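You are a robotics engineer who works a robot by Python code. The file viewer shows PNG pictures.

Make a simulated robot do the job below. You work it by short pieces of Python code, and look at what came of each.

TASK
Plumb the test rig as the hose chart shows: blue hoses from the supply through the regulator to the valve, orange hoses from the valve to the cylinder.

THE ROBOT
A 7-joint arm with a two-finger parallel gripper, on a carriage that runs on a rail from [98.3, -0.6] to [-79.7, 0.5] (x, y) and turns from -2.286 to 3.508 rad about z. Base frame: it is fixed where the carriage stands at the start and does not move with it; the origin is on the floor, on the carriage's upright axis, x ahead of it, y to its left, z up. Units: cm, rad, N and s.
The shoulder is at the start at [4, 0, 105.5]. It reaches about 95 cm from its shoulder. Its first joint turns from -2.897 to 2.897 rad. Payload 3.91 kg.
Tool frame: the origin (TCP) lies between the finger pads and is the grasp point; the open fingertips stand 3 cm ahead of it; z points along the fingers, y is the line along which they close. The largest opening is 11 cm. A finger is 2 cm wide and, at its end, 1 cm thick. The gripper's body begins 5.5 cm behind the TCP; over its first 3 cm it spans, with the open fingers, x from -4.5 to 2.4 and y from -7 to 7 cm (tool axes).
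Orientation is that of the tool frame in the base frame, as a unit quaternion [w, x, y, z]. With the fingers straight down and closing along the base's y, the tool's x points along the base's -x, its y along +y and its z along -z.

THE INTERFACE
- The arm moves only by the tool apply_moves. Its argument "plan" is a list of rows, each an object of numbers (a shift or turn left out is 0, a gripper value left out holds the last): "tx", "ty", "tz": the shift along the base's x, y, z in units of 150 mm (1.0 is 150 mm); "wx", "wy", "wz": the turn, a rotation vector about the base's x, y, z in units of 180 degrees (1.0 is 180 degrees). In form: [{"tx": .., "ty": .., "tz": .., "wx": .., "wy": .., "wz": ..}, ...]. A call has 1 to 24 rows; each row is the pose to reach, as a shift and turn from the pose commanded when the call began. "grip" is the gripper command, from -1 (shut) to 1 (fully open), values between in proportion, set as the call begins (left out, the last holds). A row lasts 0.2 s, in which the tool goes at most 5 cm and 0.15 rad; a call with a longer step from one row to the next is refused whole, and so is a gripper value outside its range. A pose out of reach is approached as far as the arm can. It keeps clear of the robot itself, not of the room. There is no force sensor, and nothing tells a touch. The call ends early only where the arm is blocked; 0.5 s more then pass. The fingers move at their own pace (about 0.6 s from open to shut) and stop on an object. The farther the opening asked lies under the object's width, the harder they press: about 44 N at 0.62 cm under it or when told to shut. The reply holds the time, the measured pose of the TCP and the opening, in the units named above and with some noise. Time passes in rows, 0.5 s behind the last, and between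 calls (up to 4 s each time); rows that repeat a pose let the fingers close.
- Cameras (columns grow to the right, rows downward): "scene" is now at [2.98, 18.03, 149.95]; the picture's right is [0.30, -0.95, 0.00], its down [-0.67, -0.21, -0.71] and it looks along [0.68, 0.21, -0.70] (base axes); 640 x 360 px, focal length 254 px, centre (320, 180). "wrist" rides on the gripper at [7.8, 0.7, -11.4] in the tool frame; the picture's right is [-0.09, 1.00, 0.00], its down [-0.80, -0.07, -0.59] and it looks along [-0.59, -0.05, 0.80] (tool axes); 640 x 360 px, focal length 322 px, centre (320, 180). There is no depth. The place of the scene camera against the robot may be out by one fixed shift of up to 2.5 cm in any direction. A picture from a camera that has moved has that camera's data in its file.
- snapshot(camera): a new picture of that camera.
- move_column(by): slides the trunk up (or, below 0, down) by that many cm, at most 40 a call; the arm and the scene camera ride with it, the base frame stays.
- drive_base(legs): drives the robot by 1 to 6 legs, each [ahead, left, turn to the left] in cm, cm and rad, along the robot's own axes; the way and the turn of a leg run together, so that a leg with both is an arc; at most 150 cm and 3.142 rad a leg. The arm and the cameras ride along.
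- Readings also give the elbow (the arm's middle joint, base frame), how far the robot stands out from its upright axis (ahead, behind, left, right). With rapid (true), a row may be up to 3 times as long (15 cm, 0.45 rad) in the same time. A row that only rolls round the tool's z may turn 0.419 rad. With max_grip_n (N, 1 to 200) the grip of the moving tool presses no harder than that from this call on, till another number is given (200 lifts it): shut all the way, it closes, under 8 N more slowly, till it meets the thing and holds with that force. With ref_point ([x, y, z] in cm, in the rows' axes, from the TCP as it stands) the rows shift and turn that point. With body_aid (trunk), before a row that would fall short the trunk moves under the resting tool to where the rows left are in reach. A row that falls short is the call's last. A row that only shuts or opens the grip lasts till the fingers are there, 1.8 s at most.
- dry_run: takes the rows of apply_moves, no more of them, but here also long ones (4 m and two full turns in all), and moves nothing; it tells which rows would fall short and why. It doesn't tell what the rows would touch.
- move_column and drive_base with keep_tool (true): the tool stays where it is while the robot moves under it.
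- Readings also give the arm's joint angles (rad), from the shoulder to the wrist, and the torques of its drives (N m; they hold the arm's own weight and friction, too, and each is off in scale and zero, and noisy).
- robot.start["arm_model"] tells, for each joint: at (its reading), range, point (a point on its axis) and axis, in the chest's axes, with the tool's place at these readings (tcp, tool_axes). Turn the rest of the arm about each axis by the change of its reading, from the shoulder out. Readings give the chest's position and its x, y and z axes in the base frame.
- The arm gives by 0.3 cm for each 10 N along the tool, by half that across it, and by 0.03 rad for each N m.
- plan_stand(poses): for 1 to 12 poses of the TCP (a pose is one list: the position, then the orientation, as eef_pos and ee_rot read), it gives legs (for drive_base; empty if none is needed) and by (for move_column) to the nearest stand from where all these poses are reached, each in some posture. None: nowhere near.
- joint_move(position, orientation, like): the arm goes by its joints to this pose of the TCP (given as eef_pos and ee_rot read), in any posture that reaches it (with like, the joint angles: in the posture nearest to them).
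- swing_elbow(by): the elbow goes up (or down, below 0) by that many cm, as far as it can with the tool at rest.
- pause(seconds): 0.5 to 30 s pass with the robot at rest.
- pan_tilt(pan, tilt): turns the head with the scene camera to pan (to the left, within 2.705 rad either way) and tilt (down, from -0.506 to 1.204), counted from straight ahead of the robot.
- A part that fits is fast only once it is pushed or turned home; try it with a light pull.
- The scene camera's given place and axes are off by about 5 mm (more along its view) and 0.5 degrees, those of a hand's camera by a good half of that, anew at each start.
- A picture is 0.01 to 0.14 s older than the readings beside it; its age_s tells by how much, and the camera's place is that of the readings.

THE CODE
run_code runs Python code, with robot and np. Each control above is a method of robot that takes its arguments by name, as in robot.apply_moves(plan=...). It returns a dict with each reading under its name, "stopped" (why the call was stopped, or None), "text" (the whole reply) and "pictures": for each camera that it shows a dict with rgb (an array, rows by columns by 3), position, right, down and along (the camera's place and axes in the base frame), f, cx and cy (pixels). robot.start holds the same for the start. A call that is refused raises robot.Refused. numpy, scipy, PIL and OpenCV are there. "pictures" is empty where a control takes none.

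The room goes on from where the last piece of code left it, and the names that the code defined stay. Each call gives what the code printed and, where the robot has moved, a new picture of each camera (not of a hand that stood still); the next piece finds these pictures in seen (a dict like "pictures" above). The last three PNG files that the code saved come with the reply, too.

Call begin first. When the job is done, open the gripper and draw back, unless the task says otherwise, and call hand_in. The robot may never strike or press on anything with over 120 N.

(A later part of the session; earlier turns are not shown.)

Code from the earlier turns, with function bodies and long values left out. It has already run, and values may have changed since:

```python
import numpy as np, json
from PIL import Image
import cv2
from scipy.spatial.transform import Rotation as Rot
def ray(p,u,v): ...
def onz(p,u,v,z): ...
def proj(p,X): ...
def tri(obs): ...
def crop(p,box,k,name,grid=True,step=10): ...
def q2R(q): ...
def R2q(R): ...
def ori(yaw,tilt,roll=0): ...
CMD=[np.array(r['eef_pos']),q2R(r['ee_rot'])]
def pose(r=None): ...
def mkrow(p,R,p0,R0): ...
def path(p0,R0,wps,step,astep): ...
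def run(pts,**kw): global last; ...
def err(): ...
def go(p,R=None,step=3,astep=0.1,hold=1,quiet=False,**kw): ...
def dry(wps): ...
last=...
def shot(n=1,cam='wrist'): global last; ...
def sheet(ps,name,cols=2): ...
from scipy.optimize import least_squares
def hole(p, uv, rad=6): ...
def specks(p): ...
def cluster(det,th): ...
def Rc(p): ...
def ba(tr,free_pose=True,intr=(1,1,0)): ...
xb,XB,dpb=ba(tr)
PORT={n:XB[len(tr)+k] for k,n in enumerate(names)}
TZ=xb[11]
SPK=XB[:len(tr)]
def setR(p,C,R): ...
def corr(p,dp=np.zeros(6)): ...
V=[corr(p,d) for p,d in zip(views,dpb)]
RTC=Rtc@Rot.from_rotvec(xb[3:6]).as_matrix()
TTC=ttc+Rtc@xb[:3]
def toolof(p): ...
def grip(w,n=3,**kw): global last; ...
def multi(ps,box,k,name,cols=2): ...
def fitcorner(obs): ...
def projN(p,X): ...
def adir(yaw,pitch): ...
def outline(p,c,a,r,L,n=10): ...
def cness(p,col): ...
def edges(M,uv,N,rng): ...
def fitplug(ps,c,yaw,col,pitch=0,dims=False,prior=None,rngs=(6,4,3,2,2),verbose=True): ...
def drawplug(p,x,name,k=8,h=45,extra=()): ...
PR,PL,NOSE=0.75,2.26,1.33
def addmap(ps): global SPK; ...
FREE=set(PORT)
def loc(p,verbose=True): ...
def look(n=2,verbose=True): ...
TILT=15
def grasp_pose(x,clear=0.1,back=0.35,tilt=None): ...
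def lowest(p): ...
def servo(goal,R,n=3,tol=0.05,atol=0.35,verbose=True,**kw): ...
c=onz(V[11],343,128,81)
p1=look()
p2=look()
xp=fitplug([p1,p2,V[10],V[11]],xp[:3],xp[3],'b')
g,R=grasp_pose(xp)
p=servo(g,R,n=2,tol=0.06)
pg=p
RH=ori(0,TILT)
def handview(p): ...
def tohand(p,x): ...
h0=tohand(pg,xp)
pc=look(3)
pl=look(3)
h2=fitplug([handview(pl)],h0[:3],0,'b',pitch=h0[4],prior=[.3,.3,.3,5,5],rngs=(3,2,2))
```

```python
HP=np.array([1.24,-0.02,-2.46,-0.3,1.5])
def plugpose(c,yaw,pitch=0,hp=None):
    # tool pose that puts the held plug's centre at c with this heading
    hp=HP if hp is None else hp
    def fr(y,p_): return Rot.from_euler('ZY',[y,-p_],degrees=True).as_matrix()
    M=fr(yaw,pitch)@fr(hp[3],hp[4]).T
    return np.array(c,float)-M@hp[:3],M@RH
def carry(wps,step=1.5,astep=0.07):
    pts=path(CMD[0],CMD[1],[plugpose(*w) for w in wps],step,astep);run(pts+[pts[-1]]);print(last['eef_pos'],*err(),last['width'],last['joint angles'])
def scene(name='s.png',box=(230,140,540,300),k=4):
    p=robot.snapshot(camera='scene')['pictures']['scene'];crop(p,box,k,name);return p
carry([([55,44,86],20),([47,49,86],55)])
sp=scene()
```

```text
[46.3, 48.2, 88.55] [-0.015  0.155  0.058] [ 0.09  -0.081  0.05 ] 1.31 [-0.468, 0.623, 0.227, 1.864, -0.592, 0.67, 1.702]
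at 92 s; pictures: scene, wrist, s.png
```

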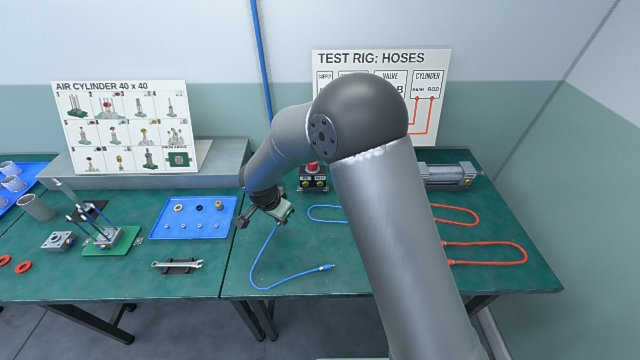

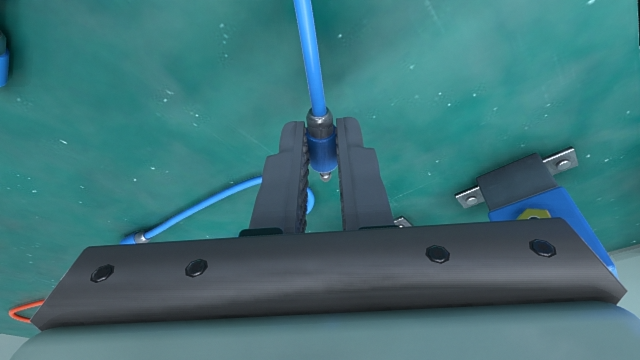

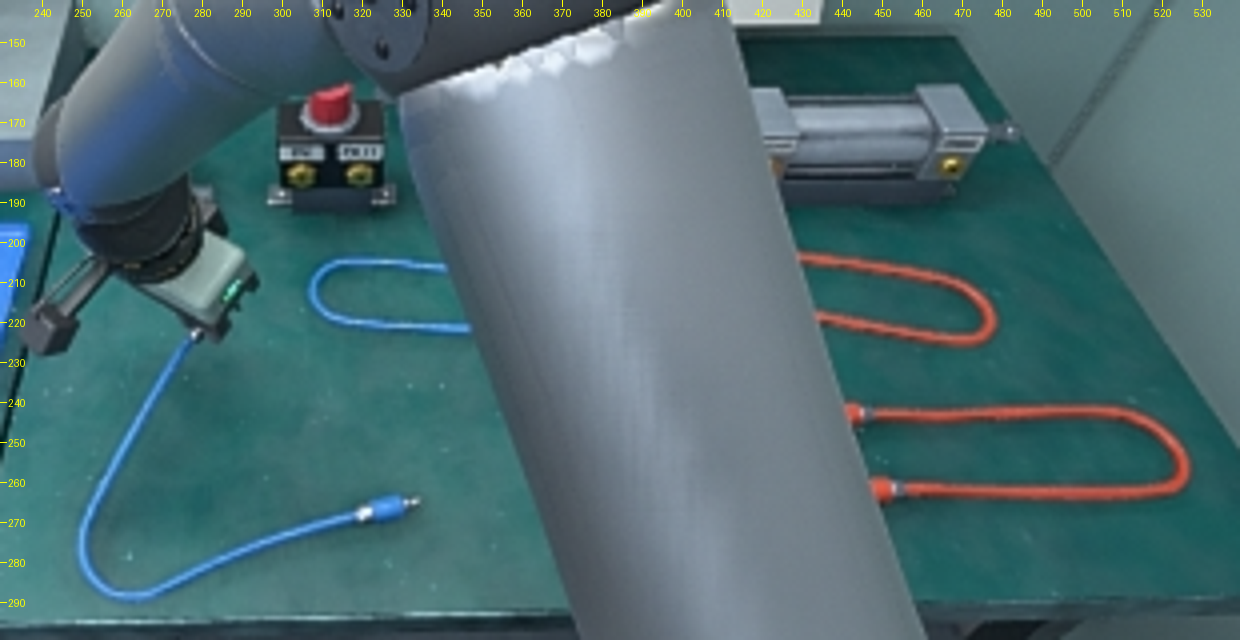

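```python
YAW=89.6;AX=adir(YAW,0)
def portgoal(n,gap,off=(0,0)):
    # gap: distance of the nose tip from the port face
    c=PORT[n]-AX*(PL/2+NOSE+gap)+np.array([off[0],0,off[1]])
    return plugpose(c,YAW)
def plugworld(p,hp=None):
    hp=HP if hp is None else hp
    t,R=toolof(p);M=R@RH.T;return t+M@hp[:3],M@adir(hp[3],hp[4])
def report(p,n):
    c,a=plugworld(p);tip=c+a*(PL/2+NOSE)-PORT[n];print(n,'tip lateral %.3f vertical %.3f depth %.3f'%(tip@np.cross(AX,[0,0,1]),tip[2],tip@AX),'yaw %.2f pitch %.2f'%(np.degrees(np.arctan2(a[1],a[0])),np.degrees(np.arcsin(a[2]))),'| cmd-meas',CMD[0]-toolof(p)[0])
carry([([42,55,86.2],80)])
g,R=portgoal('AIR',1.5);go(g,R,step=1.5)
p=servo(g,R,n=3);report(p,'AIR')
drawplug(p,np.r_[plugworld(p)[0],YAW,0,PR,PL],'a.png',k=8,h=55,extra=[PORT['AIR']])
```

```text
[41.69, 54.01, 88.85] [-0.093  0.165  0.158] [-0.051  0.074  0.073] 1.31 [-0.365, 0.752, 0.377, 1.646, -0.661, 0.714, 1.265]
at [40.84, 58.6, 88.66] err [ 0.137  0.184 -0.068] [ 0.227 -0.249  0.072] w 1.31 q [-0.316, 0.845, 0.426, 1.484, -0.668, 0.761, 1.028]
  servo e [-0.152 -0.085 -0.013] [-0.194  0.158  0.016] low 5.45
  servo e [ 0.053 -0.117 -0.007] [0.341 0.152 0.01 ] low 5.44
  servo e [-0.084  0.101 -0.041] [-0.105 -0.39  -0.025] low 5.47
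  servo e [ 0.072  0.008 -0.006] [0.24  0.142 0.038] low 5.44
AIR tip lateral -0.063 vertical -0.009 depth -1.519 yaw 89.56 pitch -0.24 | cmd-meas [-0.111 -0.093 -0.066]
at 99 s; pictures: scene, wrist, a.png
```

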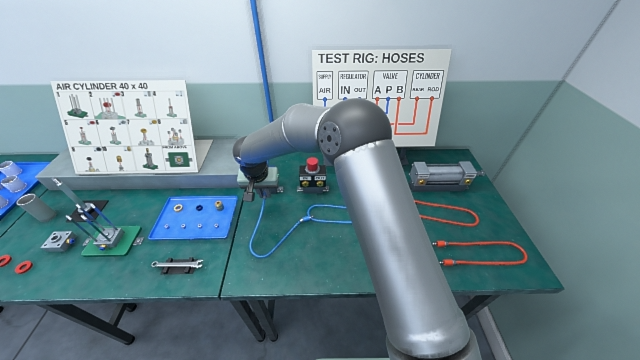

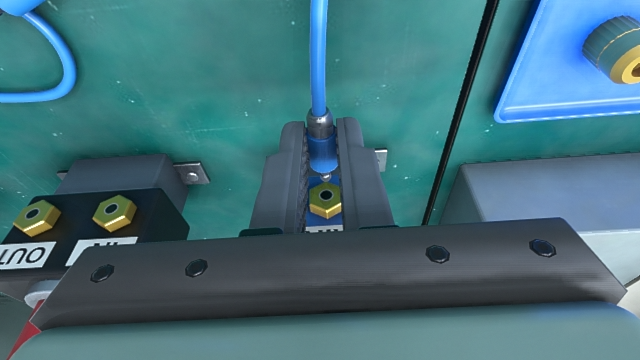

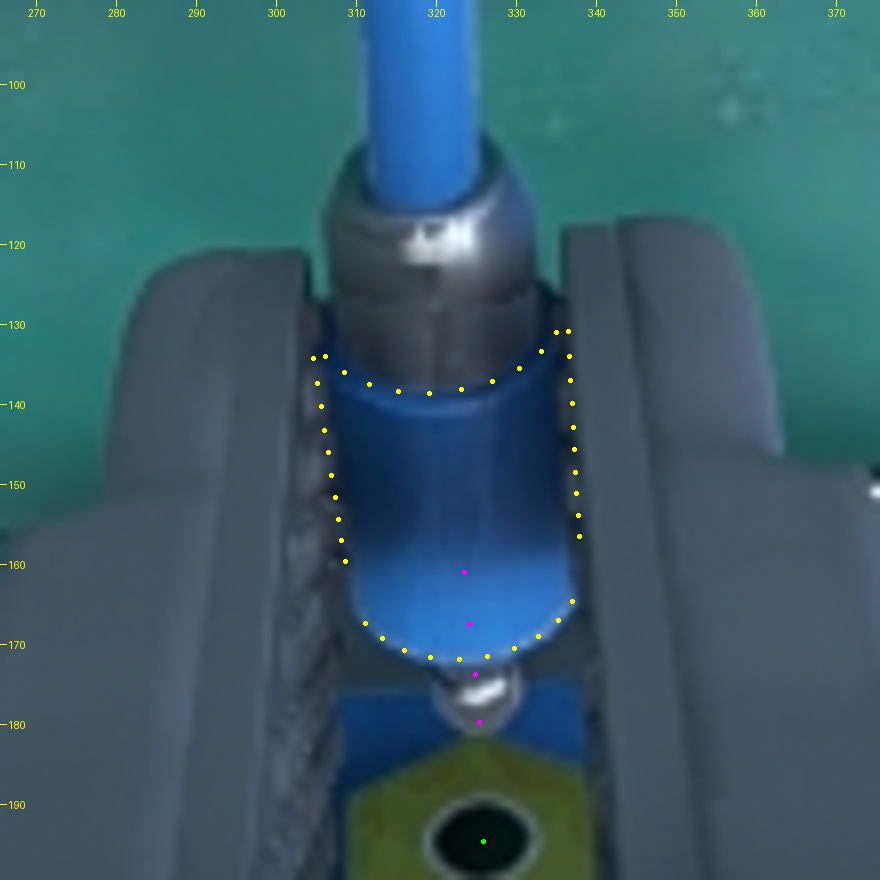

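```python
def servo(goal,R,n=3,tol=0.05,atol=0.45,gain=0.65,verbose=True,**kw):
    for i in range(n+1):
        p=look(verbose=False);t,Rm=toolof(p);e=goal-t;w=Rot.from_matrix(R@Rm.T).as_rotvec()
        if verbose: print('  servo e',e,np.degrees(w),'low',round(lowest(p),2))
        if (np.abs(e).max()<tol and np.degrees(np.linalg.norm(w))<atol) or i==n: return p
        go(CMD[0]+gain*e,Rot.from_rotvec(0.4*w).as_matrix()@CMD[1],quiet=True,**kw)
g,R=portgoal('AIR',0.25);go(CMD[0]+AX*1.25,step=0.6)
p=servo(g,R,n=3);report(p,'AIR');print(last['joint torques'])
FREE.discard('AIR');seq=[p]
for d in (0.5,0.4):
    go(CMD[0]+AX*d,step=0.25,quiet=True);p=look(verbose=False);report(p,'AIR');print(last['joint torques']);seq.append(p)
multi(seq,(290,105,355,215),7,'a.png',3)
```

```text
at [40.58, 59.69, 88.77] err [0.051 0.125 0.103] [-0.468  0.002  0.008] w 1.31 q [-0.311, 0.873, 0.433, 1.429, -0.654, 0.792, 0.995]
  servo e [ 0.05   0.021 -0.03 ] [0.26  0.117 0.026] low 5.47
  servo e [ 0.051  0.02  -0.033] [0.255 0.113 0.027] low 5.47
  servo e [ 0.058 -0.067 -0.005] [-0.228  0.154  0.06 ] low 5.44
  servo e [0.049 0.005 0.077] [-0.25   0.138  0.021] low 5.36
AIR tip lateral -0.042 vertical -0.061 depth -0.245 yaw 89.58 pitch 0.25 | cmd-meas [-0.03  -0.112 -0.028]
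[0.79, -34.24, 2.4, -4.81, -0.04, -0.26, 0.11]
AIR tip lateral 0.020 vertical -0.013 depth 0.222 yaw 89.56 pitch 0.23 | cmd-meas [-0.09  -0.079 -0.078]
[0.7, -34.81, 2.25, -5.1, -0.03, -0.37, 0.14]
AIR tip lateral 0.014 vertical -0.023 depth 0.421 yaw 89.75 pitch -0.06 | cmd-meas [-0.105  0.109 -0.086]
[0.09, -34.95, 2.53, -5.54, -0.17, -1.24, 0.07]
at 106 s; pictures: scene, wrist, a.png
```

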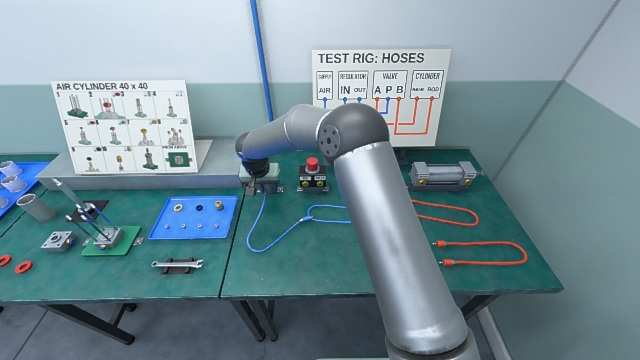

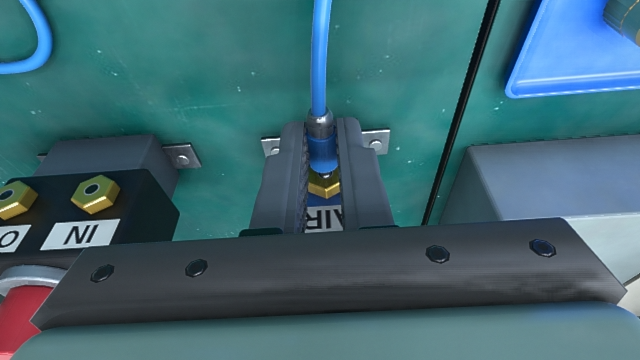

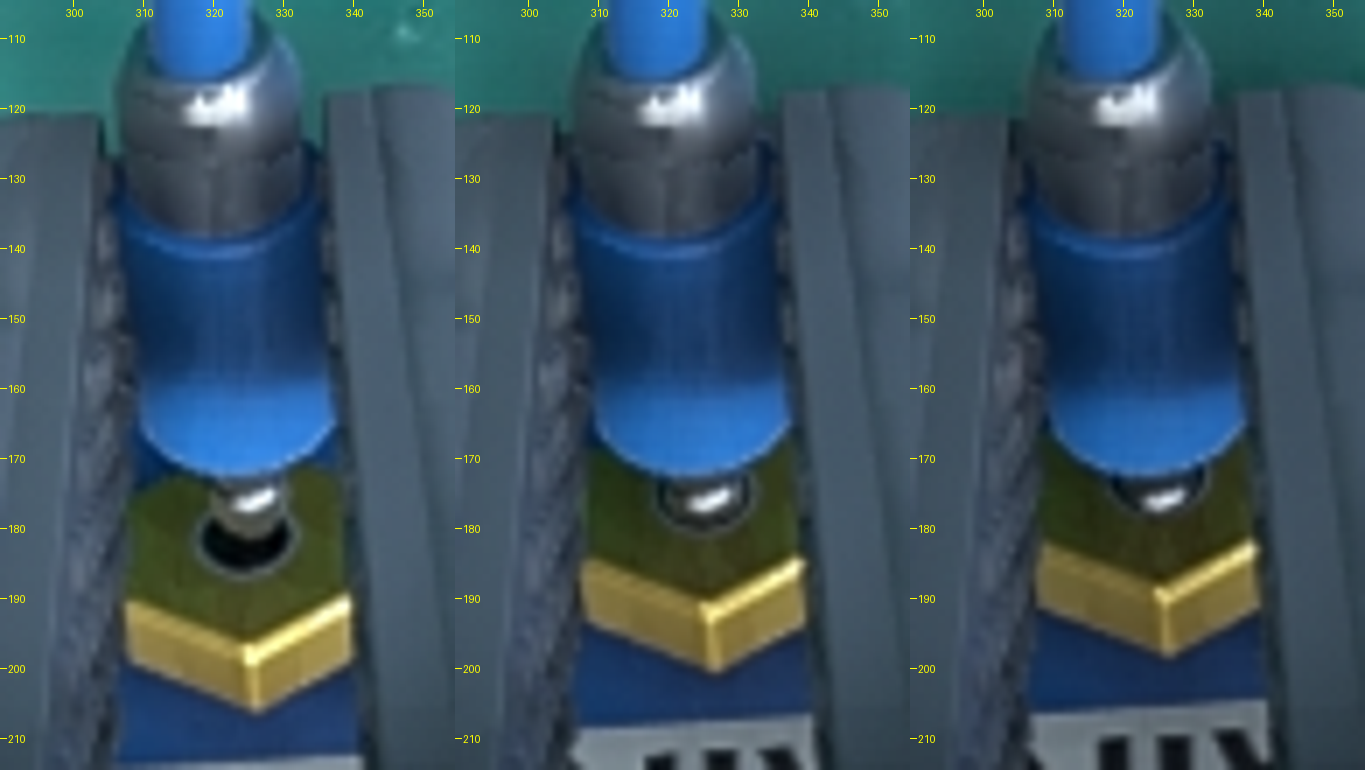

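```python
AM=robot.start['arm_model']
def jac(r,pt):
    q=np.array(r['joint angles']);P=np.array(AM['point'],float);A=np.array(AM['axis'],float)
    for i in range(7):
        Rr=Rot.from_rotvec(A[i]*(q[i]-AM['at'][i])).as_matrix()
        P[i+1:]=(P[i+1:]-P[i])@Rr.T+P[i];A[i+1:]=A[i+1:]@Rr.T
    C=np.array(r['chest axes']).T;P=P@C.T+r['chest position'];A=A@C.T
    return np.cross(A,(pt-P)/100)
def force(r,tau0,pt):
    J=jac(r,pt);w=1/np.array([.5,.7,.4,.4,.1,.1,.1])
    return np.linalg.lstsq(J*w[:,None],(np.array(r['joint torques'])-tau0)*w,rcond=None)[0]
tau0=np.array([0.75,-34.6,2.3,-5.0,-0.03,-0.3,0.12])
def push(n,d):
    go(CMD[0]+AX*d,step=0.25,quiet=True);p=look(1,verbose=False);report(p,n);print('    F',force(last,tau0,PORT[n]).round(1),'w',last['width']);return p
seq=[]
for d in (0.3,0.3,0.3,0.3):
    seq.append(push('AIR',d))
multi(seq,(290,105,355,215),5,'a.png',4)
```

```text
AIR tip lateral 0.009 vertical -0.022 depth 0.704 yaw 89.72 pitch -0.12 | cmd-meas [-0.098  0.124 -0.091]
    F [-3.4  4.7 -3. ] w 1.31
AIR tip lateral 0.017 vertical -0.016 depth 0.849 yaw 89.55 pitch -0.44 | cmd-meas [-0.084  0.265 -0.117]
    F [-4.5  9.2 -1.7] w 1.31
AIR tip lateral 0.007 vertical -0.032 depth 0.967 yaw 89.49 pitch -0.67 | cmd-meas [-0.062  0.436 -0.115]
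    F [-5.7 13.5 -2.9] w 1.31
AIR tip lateral 0.014 vertical -0.040 depth 1.365 yaw 89.59 pitch -0.56 | cmd-meas [-0.083  0.343 -0.1  ]
    F [-3.4 10.7 -1.5] w 1.31
at 111 s; pictures: scene, wrist, a.png
```

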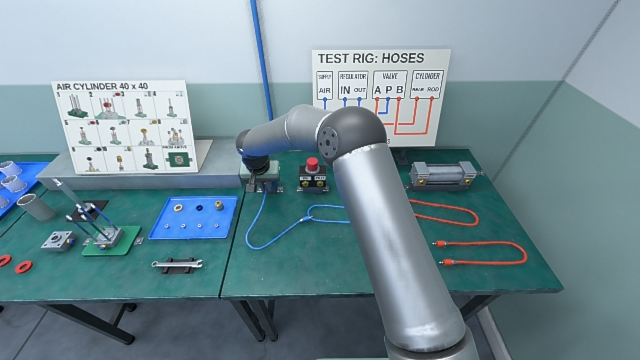

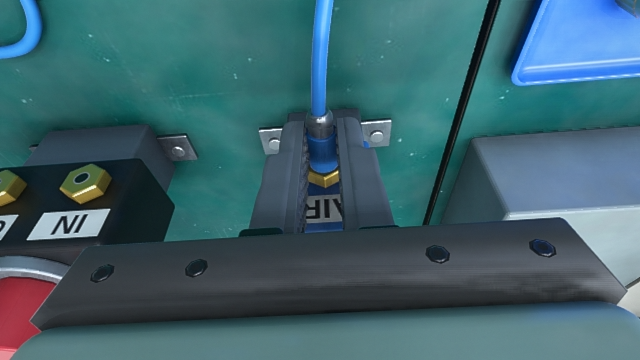

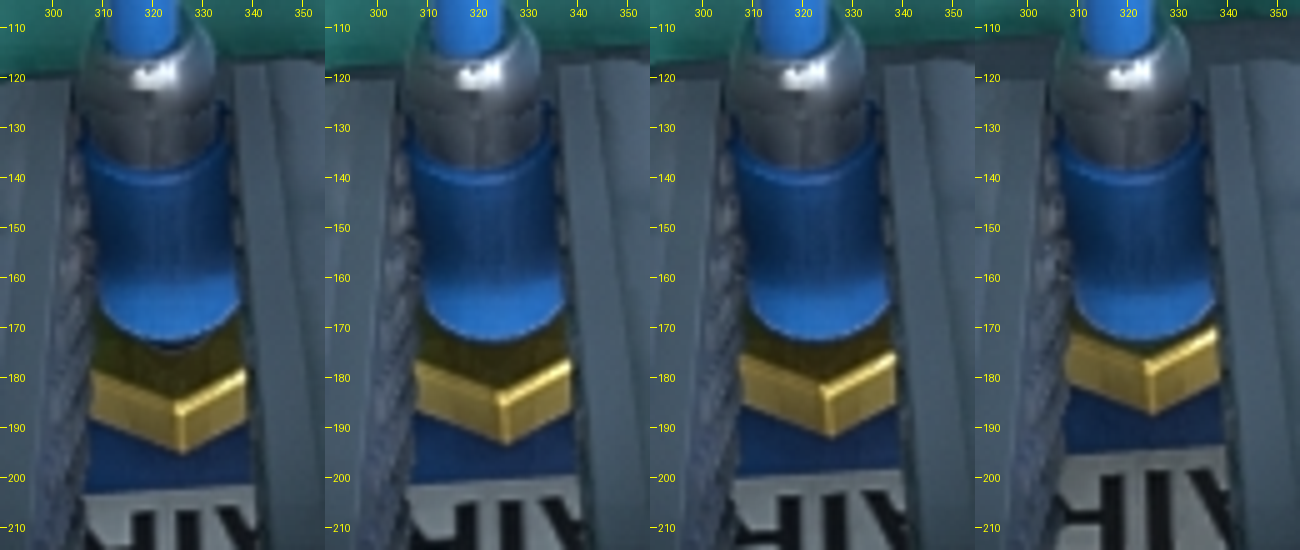

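```python
seq=[]
for d in (0.25,-0.7,-0.2,-0.15):
    seq.append(push('AIR',d))
multi(seq,(290,105,355,215),5,'a.png',4)
```

```text
AIR tip lateral 0.016 vertical -0.031 depth 1.361 yaw 89.51 pitch -0.76 | cmd-meas [-0.073  0.588 -0.122]
    F [-6.5 16.6 -4.1] w 1.31
AIR tip lateral 0.018 vertical -0.028 depth 1.364 yaw 89.60 pitch 0.27 | cmd-meas [-0.094 -0.07  -0.06 ]
    F [-2.6  0.6 -2. ] w 1.31
AIR tip lateral 0.019 vertical -0.028 depth 1.365 yaw 89.74 pitch 0.42 | cmd-meas [-0.112 -0.264 -0.05 ]
    F [ 0.8 -4.8  1.8] w 1.31
AIR tip lateral 0.021 vertical -0.013 depth 1.354 yaw 89.78 pitch 0.70 | cmd-meas [-0.122 -0.391 -0.048]
    F [ 2.  -9.2  2.7] w 1.31
at 115 s; pictures: scene, wrist, a.png
```

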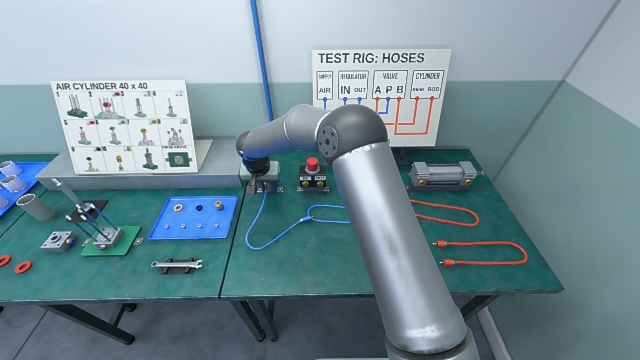

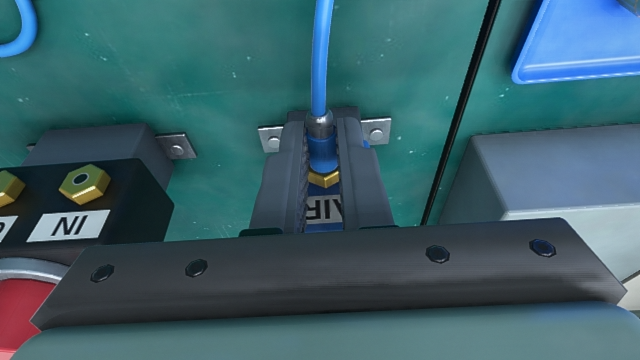

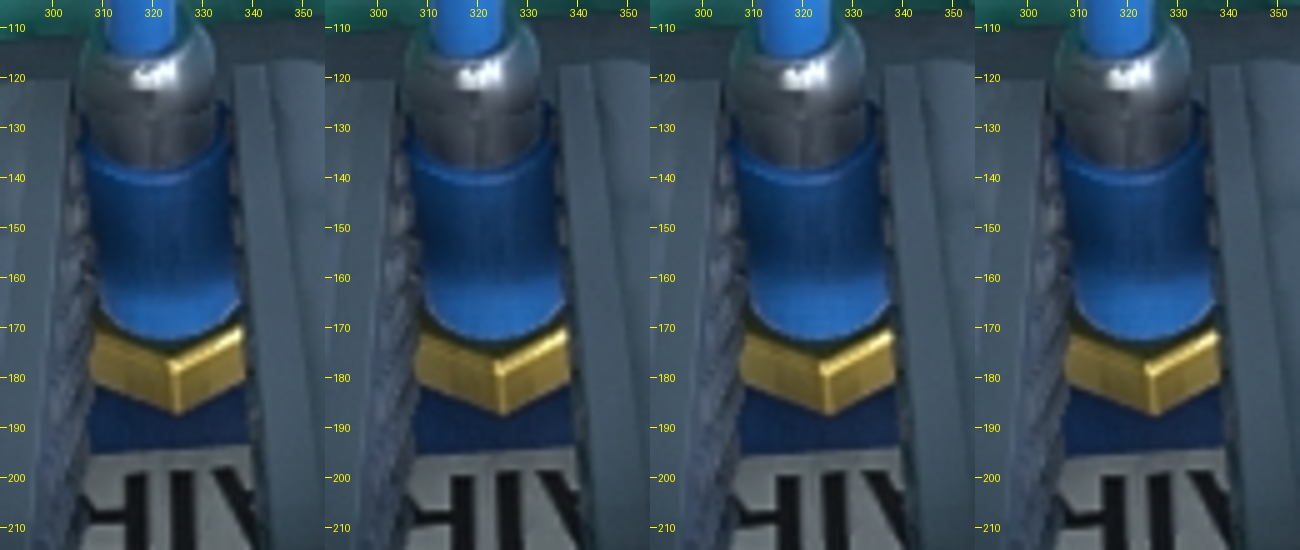

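```python
go(CMD[0]+AX*0.32,step=0.25,quiet=True)
grip(2.6,4)
go(CMD[0]+[0,-1.2,4.5],step=1.2)
pa=look()
grip(3.6)
go([50,47,91],ori(55,15));p1=look()
go([54,48,89],ori(70,10));p2=look()
sheet([pa,p1,p2],'a.png')
```

```text
width 2.65
at [40.68, 59.99, 93.05] err [ 0.036  0.022 -0.073] [-0.009 -0.081  0.053] w 2.65 q [-0.279, 0.817, 0.48, 1.41, -0.641, 0.862, 0.965]
 loc n 14 dp [ 0.076 -0.16   0.058] [-0.031 -0.044 -0.022] res 0.05
width 3.64
at [50.09, 47.14, 91.14] err [0.09 0.14 0.14] [ 0.188  0.336 -0.062] w 3.64 q [-0.412, 0.52, 0.236, 1.969, -0.611, 0.654, 1.691]
 loc n 24 dp [-0.034 -0.039  0.044] [ 0.001  0.034 -0.005] res 0.06
at [54.13, 48.24, 89.09] err [0.13 0.24 0.09] [-0.189  0.062  0.059] w 3.64 q [-0.192, 0.55, 0.342, 2.007, -0.579, 0.565, 1.292]
 loc n 19 dp [ 0.071 -0.164 -0.003] [0.    0.064 0.   ] res 0.07
at 124 s; pictures: scene, wrist, a.png
```

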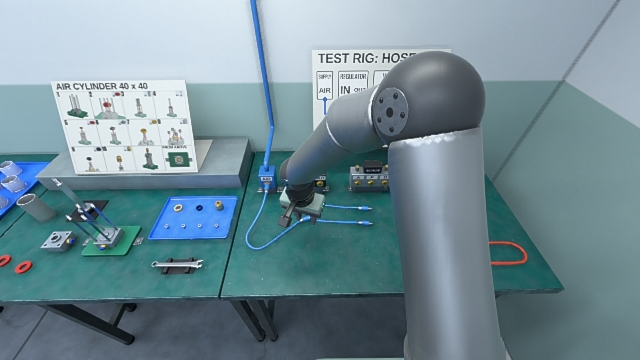

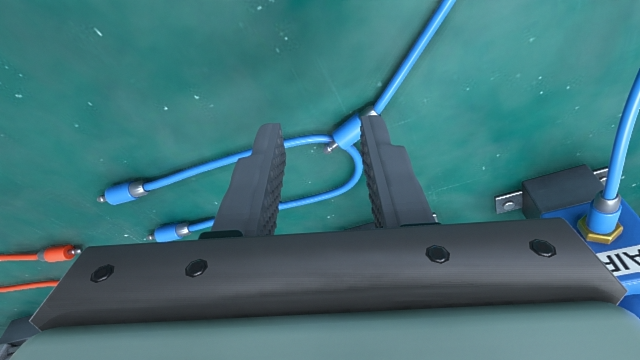

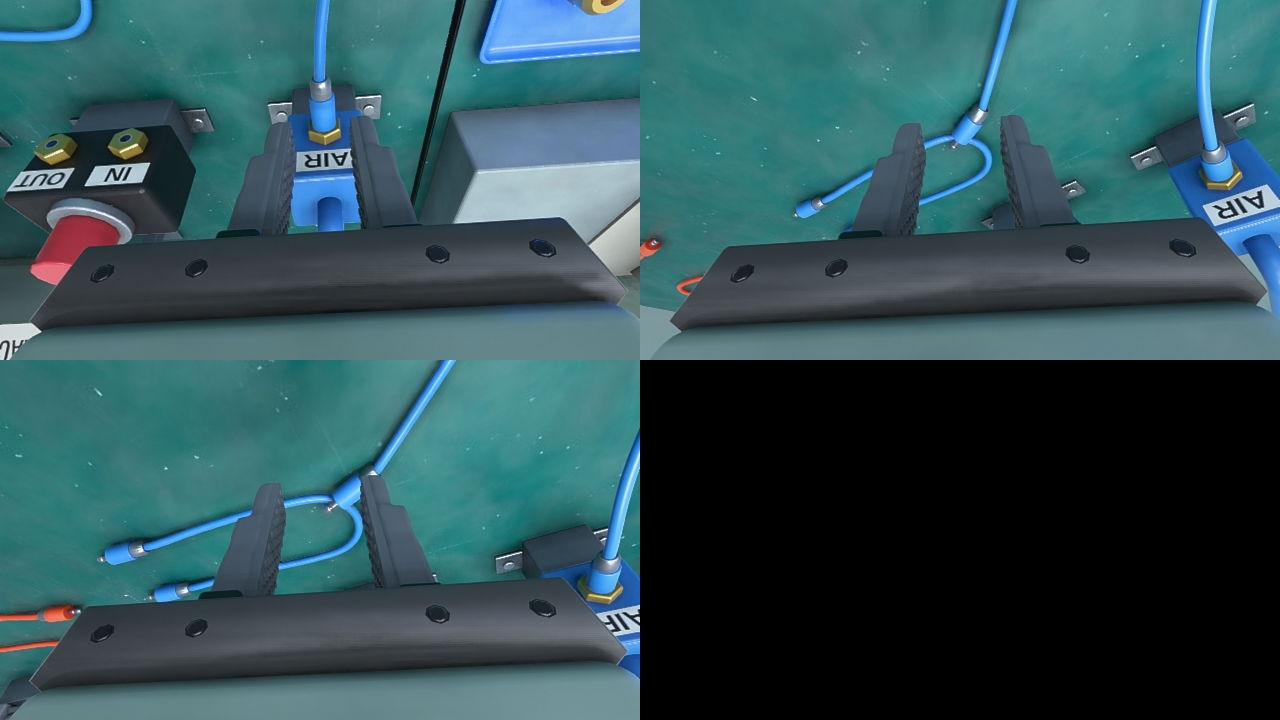

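```python
def ortho(p,cx,cy,half,z,name,k=50,marks=()):
    from PIL import ImageDraw
    n=int(2*half*k);xs=cx-half+(np.arange(n)+.5)/k;ys=cy+half-(np.arange(n)+.5)/k
    X,Y=np.meshgrid(xs,ys);uv=projN(p,np.c_[X.ravel(),Y.ravel(),np.full(X.size,z)]).astype(np.float32)
    im=Image.fromarray(cv2.remap(p['rgb'],uv[:,0].reshape(n,n),uv[:,1].reshape(n,n),cv2.INTER_CUBIC));d=ImageDraw.Draw(im)
    st=1 if half<8 else 5
    for x in range(int(np.ceil((cx-half)/st))*st,int(cx+half)+1,st): d.line([((x-cx+half)*k,0),((x-cx+half)*k,8)],fill='yellow');d.text(((x-cx+half)*k-6,9),str(x),fill='yellow')
    for y in range(int(np.ceil((cy-half)/st))*st,int(cy+half)+1,st): d.line([(0,(cy+half-y)*k),(8,(cy+half-y)*k)],fill='yellow');d.text((10,(cy+half-y)*k-5),str(y),fill='yellow')
    for poly in marks:
        pts=[((q[0]-cx+half)*k,(cy+half-q[1])*k) for q in poly];d.line(pts+pts[:1],fill='red',width=1)
    im.save(name)
def feet(g,R,w):
    return [[g+R@[xx,s*yy,2.93] for xx,yy in ((0.79,w/2),(-1.21,w/2),(-1.21,w/2+1.05),(0.79,w/2+1.05))] for s in(-1,1)]
go([52,50,88],ori(35,0));p3=look()
c=tri([(p1,326,129),(p2,347,131)])[0];print(c)
xp=fitplug([p1,p2,p3],c-[0,0,0.2],35,'b',pitch=5)
drawplug(p3,xp,'a.png')
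g,R=grasp_pose(xp)
ortho(p3,xp[0],xp[1],6,80.6,'b.png',k=60,marks=feet(g,R,2.4))
```

```text
at [52.04, 50.03, 88.12] err [0.04 0.03 0.12] [ 0.075  0.144 -0.196] w 3.64 q [-0.192, 0.653, 0.326, 1.833, -0.3, 0.703, 1.628]
 loc n 14 dp [0.106 0.053 0.046] [ 0.    -0.058  0.036] res 0.06
[54.286 53.435 80.613]
plug [53.901 53.128 81.086 18.906  5.994  0.75   2.26 ] n [23, 22, 24] res 0.2
at 126 s; pictures: scene, wrist, a.png, b.png
```

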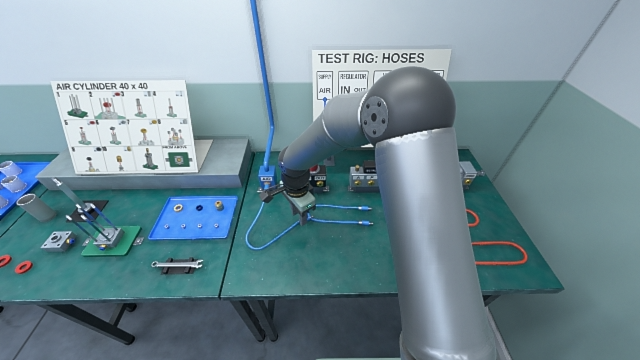

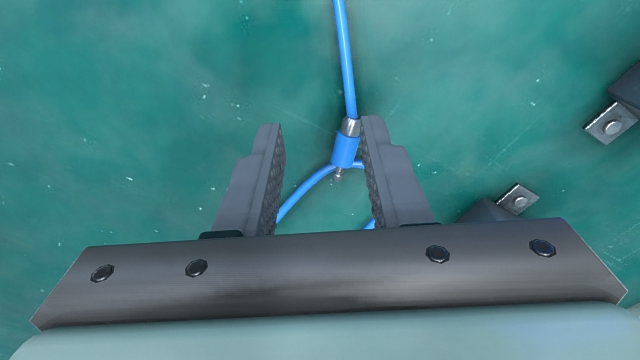

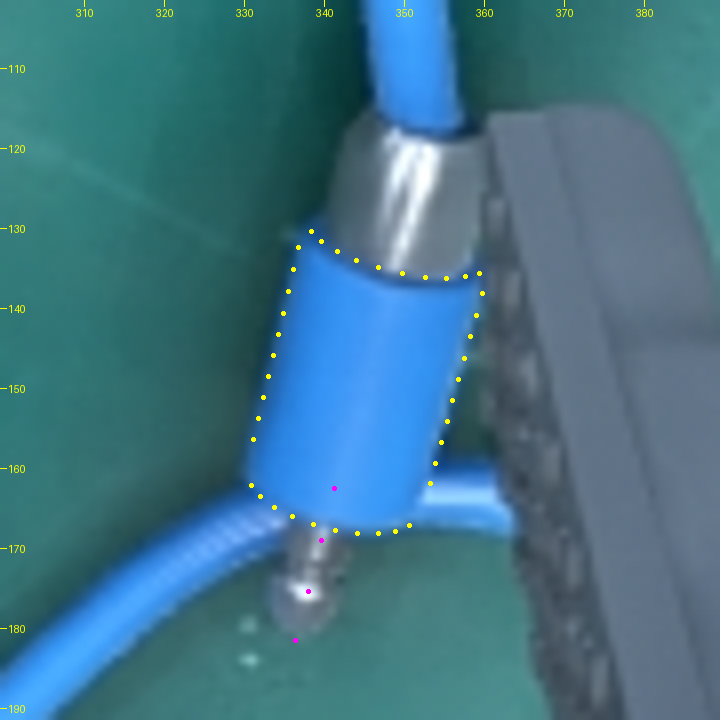

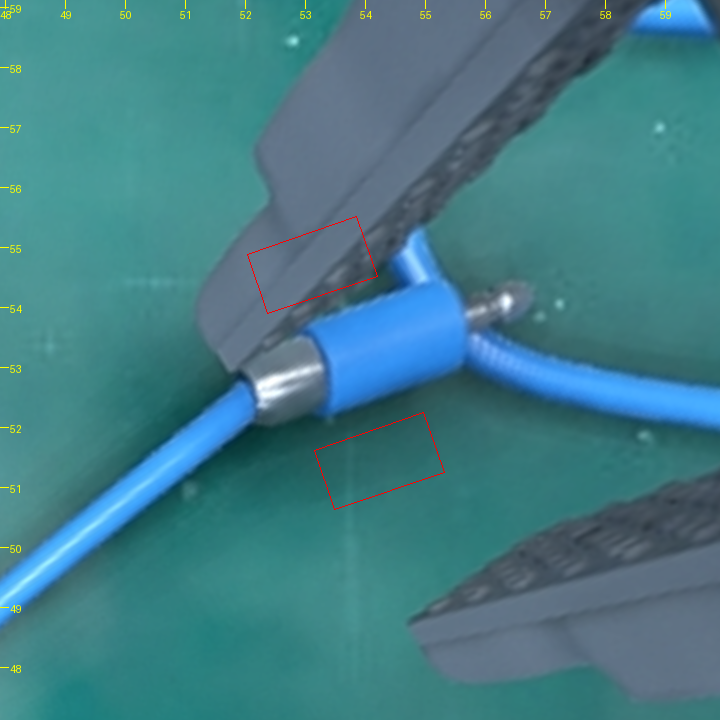

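```python
def approach(xp,col,ps=(),w=2.6,back=0.35,clear=0.1,tilt=None,hover=2.2):
    tl=(TILT+np.clip(xp[4]-2,-3,8)) if tilt is None else tilt
    g,R=grasp_pose(xp,clear,back,tl)
    grip(w)
    go(g+[0,0,hover+1.5],R,quiet=True);go(g+[0,0,hover],R,step=1,quiet=True)
    p=look()
    xp=fitplug([p,*ps],xp[:3],xp[3],col,pitch=xp[4],rngs=(4,3,2,2))
    g,R=grasp_pose(xp,clear,back,tl)
    t,Rm=toolof(p);go(CMD[0]+(g+[0,0,0.8]-t),R,step=0.7,quiet=True)
    p=servo(g+[0,0,0.8],R,n=2,tol=0.1)
    go(CMD[0]-[0,0,0.72],step=0.5,quiet=True)
    p=servo(g,R,n=3,tol=0.07)
    return xp,p
def close(xp,pg,col,lift=4):
    h0=tohand(pg,xp);print('expected',h0)
    grip(0,5)
    pc=look(2,verbose=False)
    go(CMD[0]+[0,0,lift],step=1)
    pl=look(3,verbose=False)
    return h0,pc,pl
def inhand(pl,h0,col,name='b.png'):
    h=fitplug([handview(pl)],[h0[0]+0.03,-0.02,h0[2]-0.02],-0.3,col,pitch=h0[4],prior=[.07,.05,.04,1,2],rngs=(3,2,2))
    drawplug(handview(pl),h,name);return h
xp,pg=approach(xp,'b',[p1,p2,p3],w=2.4)
drawplug(pg,xp,'a.png')
```

```text
width 2.42
 loc n 15 dp [ 0.071  0.007 -0.083] [-0.021 -0.01  -0.078] res 0.05
plug [53.883 53.114 81.085 19.331  5.477  0.75   2.26 ] n [29, 21, 20, 22] res 0.25
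  servo e [-0.074 -0.028 -0.064] [-0.009  0.047 -0.244] low 0.96
  servo e [ 0.005 -0.111 -0.157] [ 0.005  0.055 -0.223] low 0.26
  servo e [ 0.009 -0.005 -0.156] [-0.033  0.082 -0.223] low 0.26
  servo e [-0.048  0.062  0.023] [-0.035  0.077 -0.235] low 0.08
at 135 s; pictures: scene, wrist, a.png
```

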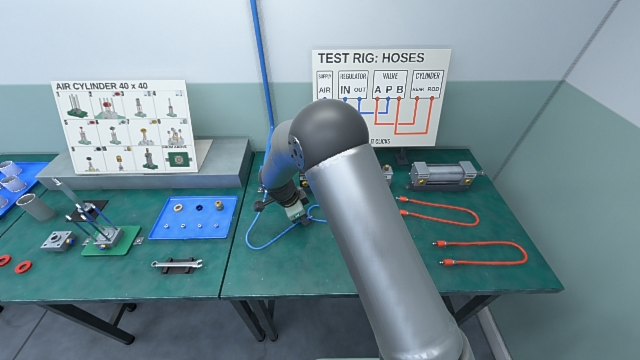

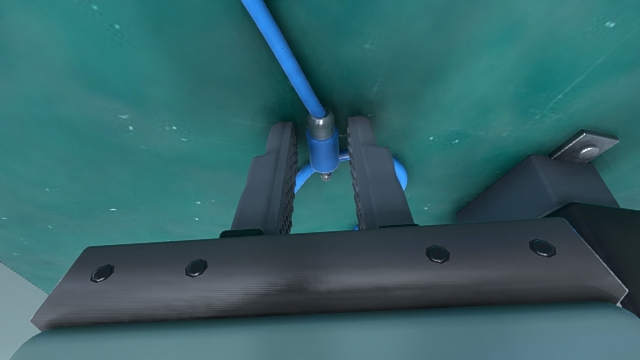

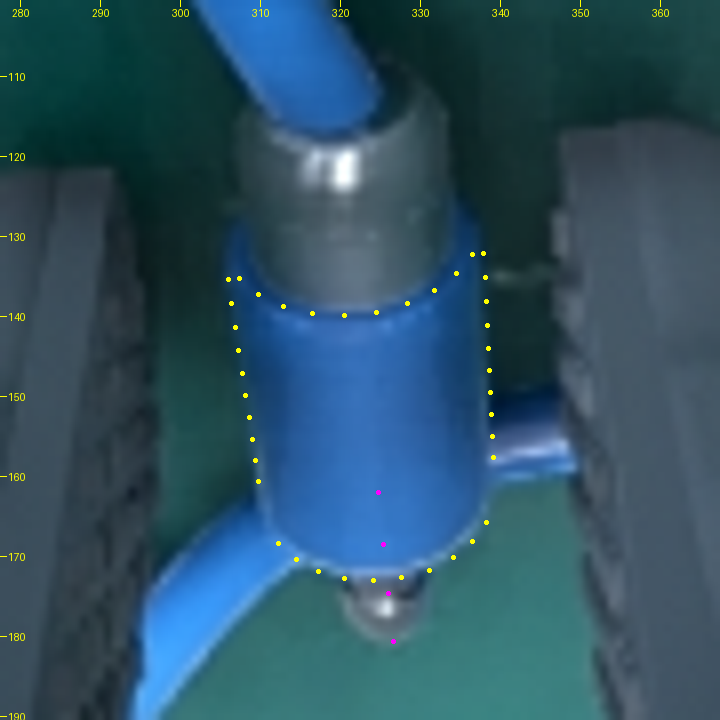

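```python
ref_pl=pl
h0,pc,pl=close(xp,pg,'b',lift=5)
h=inhand(pl,h0,'b')
multi([ref_pl,pg,pl],(290,95,355,195),7,'a.png',3)
```

```text
expected [ 1.227  0.043 -2.367 -0.233  1.4    0.75   2.26 ]
width 1.33
at [52.46, 52.51, 88.28] err [-0.168  0.091 -0.063] [ 0.007 -0.101  0.456] w 1.33 q [-0.511, 0.695, 0.037, 1.728, -0.478, 0.841, 2.093]
plug [ 1.244 -0.022 -2.402  0.34   0.766  0.75   2.26 ] n [16] res 0.18
at 139 s; pictures: scene, wrist, b.png, a.png
```

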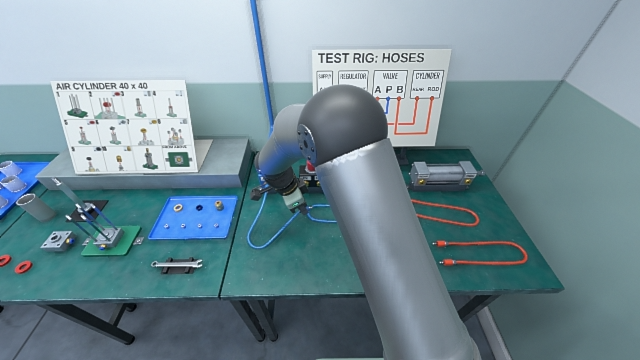

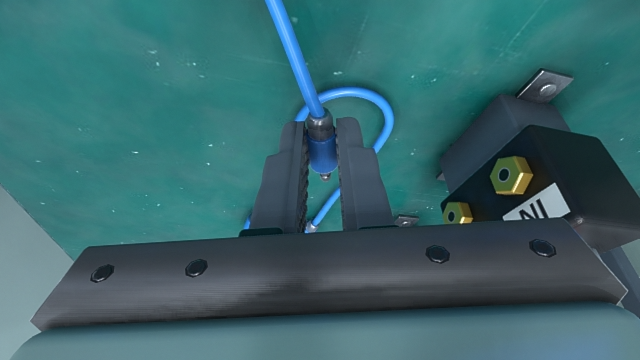

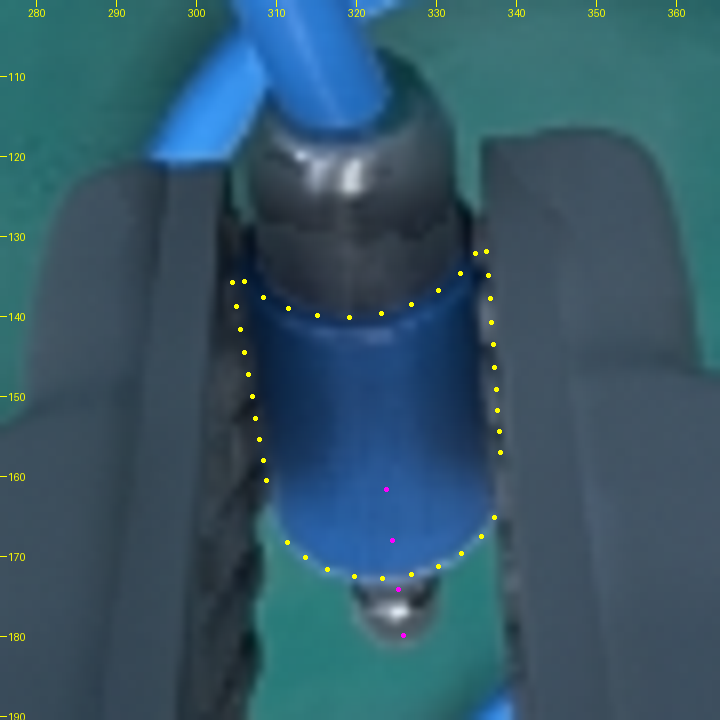

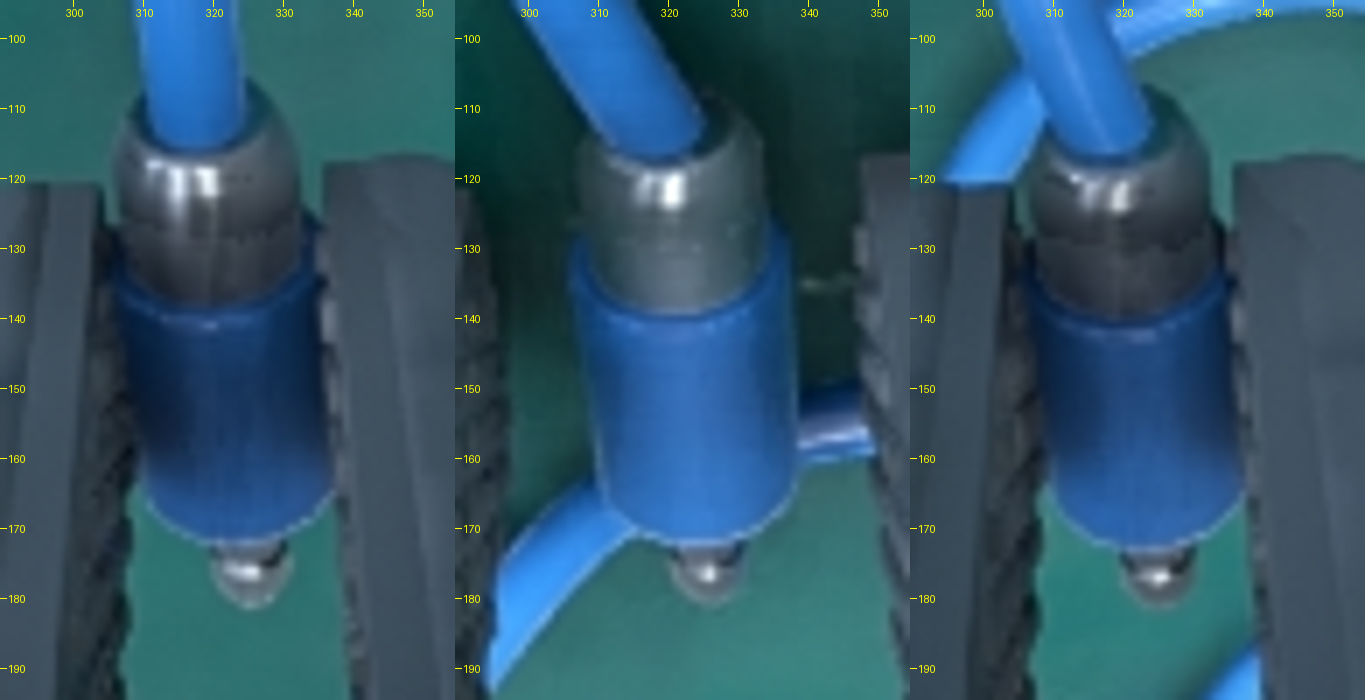

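```python
HP=np.array([1.244,-0.02,-2.40,-0.3,0.7])
def lineup(n):
    global tau0
    g,R=portgoal(n,1.5);go(g,R,step=1.5,astep=0.07,quiet=True)
    p=servo(g,R,n=2,tol=0.08)
    g,R=portgoal(n,0.3);go(CMD[0]+AX*1.2,step=0.6,quiet=True)
    p=servo(g,R,n=4,tol=0.055);report(p,n)
    tau0=np.array(last['joint torques'])
    drawplug(p,np.r_[plugworld(p)[0],YAW,0,PR,PL],'a.png',k=7,h=50,extra=[PORT[n]])
    return p
def depth(p,n):
    c,a=plugworld(p);return (c+a*(PL/2+NOSE)-PORT[n])@AX
def insert(n):
    FREE.discard(n);seq=[];ok=False
    for i,d in enumerate([0.5,0.4]+[0.3]*7):
        p=push(n,d);seq.append(p);Fy=force(last,tau0,PORT[n])@AX;dd=depth(p,n)
        if dd<0.3 and Fy>9: print('MISSED');break
        if dd>1.25 and Fy>14: ok=True;break
        if Fy>26: print('HIGH');break
    if ok:
        seq=[seq[0],seq[-1]]
        seq.append(push(n,-0.035*Fy-0.22))
        print('pull: depth change',depth(seq[-1],n)-dd)
    multi(seq[-4:],(290,105,355,215),6,'b.png',len(seq[-4:]))
    return ok
carry([([53.7,55,86.2],55),([53.7,57,86.2],85)])
p=lineup('IN')
```

```text
[53.61, 56.01, 88.61] [ 0.029  0.219 -0.005] [ 0.09  -0.005  0.126] 1.33 [-0.138, 0.665, 0.367, 1.822, -0.668, 0.557, 1.018]
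  servo e [ 0.02  -0.083 -0.087] [ 0.068  0.078 -0.096] low 5.45
  servo e [ 0.018 -0.085 -0.091] [ 0.072  0.08  -0.081] low 5.46
  servo e [0.012 0.022 0.012] [ 0.043  0.061 -0.102] low 5.36
  servo e [-0.1    0.015  0.022] [ 0.027  0.06  -0.103] low 5.35
  servo e [0.008 0.011 0.027] [ 0.044  0.07  -0.088] low 5.34
IN tip lateral -0.010 vertical -0.030 depth -0.313 yaw 89.69 pitch -0.04 | cmd-meas [-0.033 -0.088 -0.075]
at 149 s; pictures: scene, wrist, a.png
```

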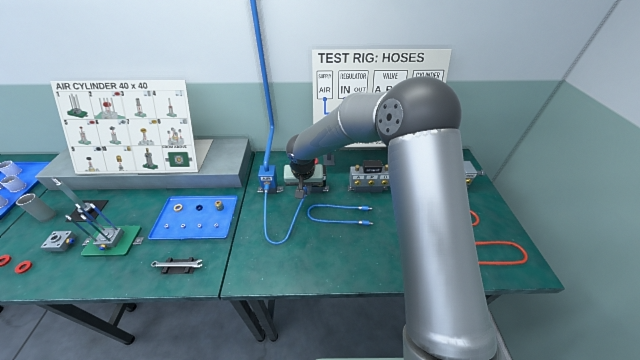

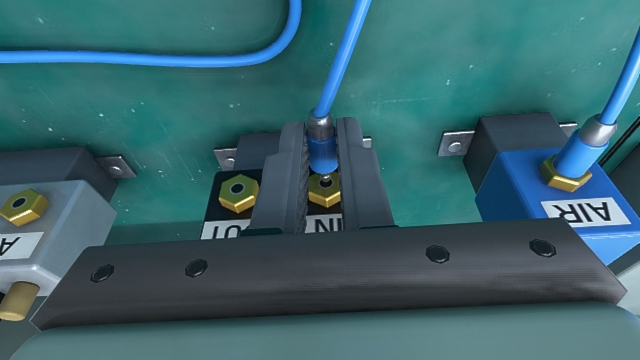

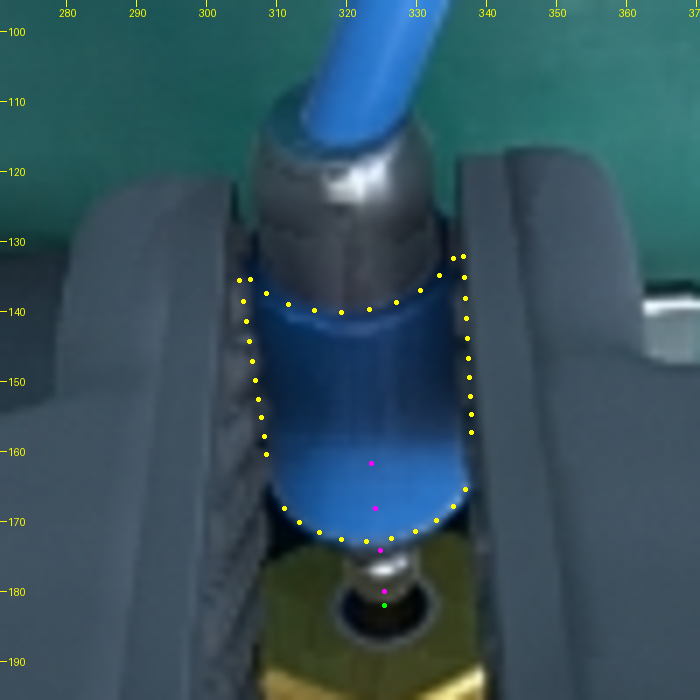

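```python
print(insert('IN'))
```

```text
IN tip lateral -0.003 vertical 0.010 depth 0.137 yaw 89.66 pitch 0.04 | cmd-meas [-0.038 -0.034 -0.109]
    F [-0.3  1.2 -1.8] w 1.33
IN tip lateral -0.003 vertical 0.009 depth 0.399 yaw 89.55 pitch -0.32 | cmd-meas [-0.023  0.087 -0.131]
    F [-2.1  4.8 -1. ] w 1.33
IN tip lateral 0.003 vertical 0.008 depth 0.690 yaw 89.67 pitch -0.34 | cmd-meas [-0.041  0.096 -0.131]
    F [-0.5  4.5 -0.6] w 1.33
IN tip lateral 0.004 vertical 0.005 depth 0.819 yaw 89.68 pitch -0.45 | cmd-meas [-0.041  0.263 -0.135]
    F [-1.2  9.1 -3.3] w 1.33
IN tip lateral 0.005 vertical -0.001 depth 1.122 yaw 89.69 pitch -0.50 | cmd-meas [-0.044  0.257 -0.133]
    F [-1.2  9.8 -3. ] w 1.33
IN tip lateral 0.002 vertical -0.004 depth 1.323 yaw 89.72 pitch -0.63 | cmd-meas [-0.039  0.351 -0.138]
    F [-1.2 12.  -2.3] w 1.33
IN tip lateral 0.006 vertical -0.009 depth 1.324 yaw 89.68 pitch -0.98 | cmd-meas [-0.035  0.635 -0.156]
    F [-2.5 19.  -4. ] w 1.33
IN tip lateral 0.008 vertical 0.002 depth 1.331 yaw 89.79 pitch 0.03 | cmd-meas [-0.065 -0.213 -0.101]
    F [ 2.4 -2.9  2.6] w 1.33
pull: depth change 0.007226479206952741
True
at 159 s; pictures: scene, wrist, b.png
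```

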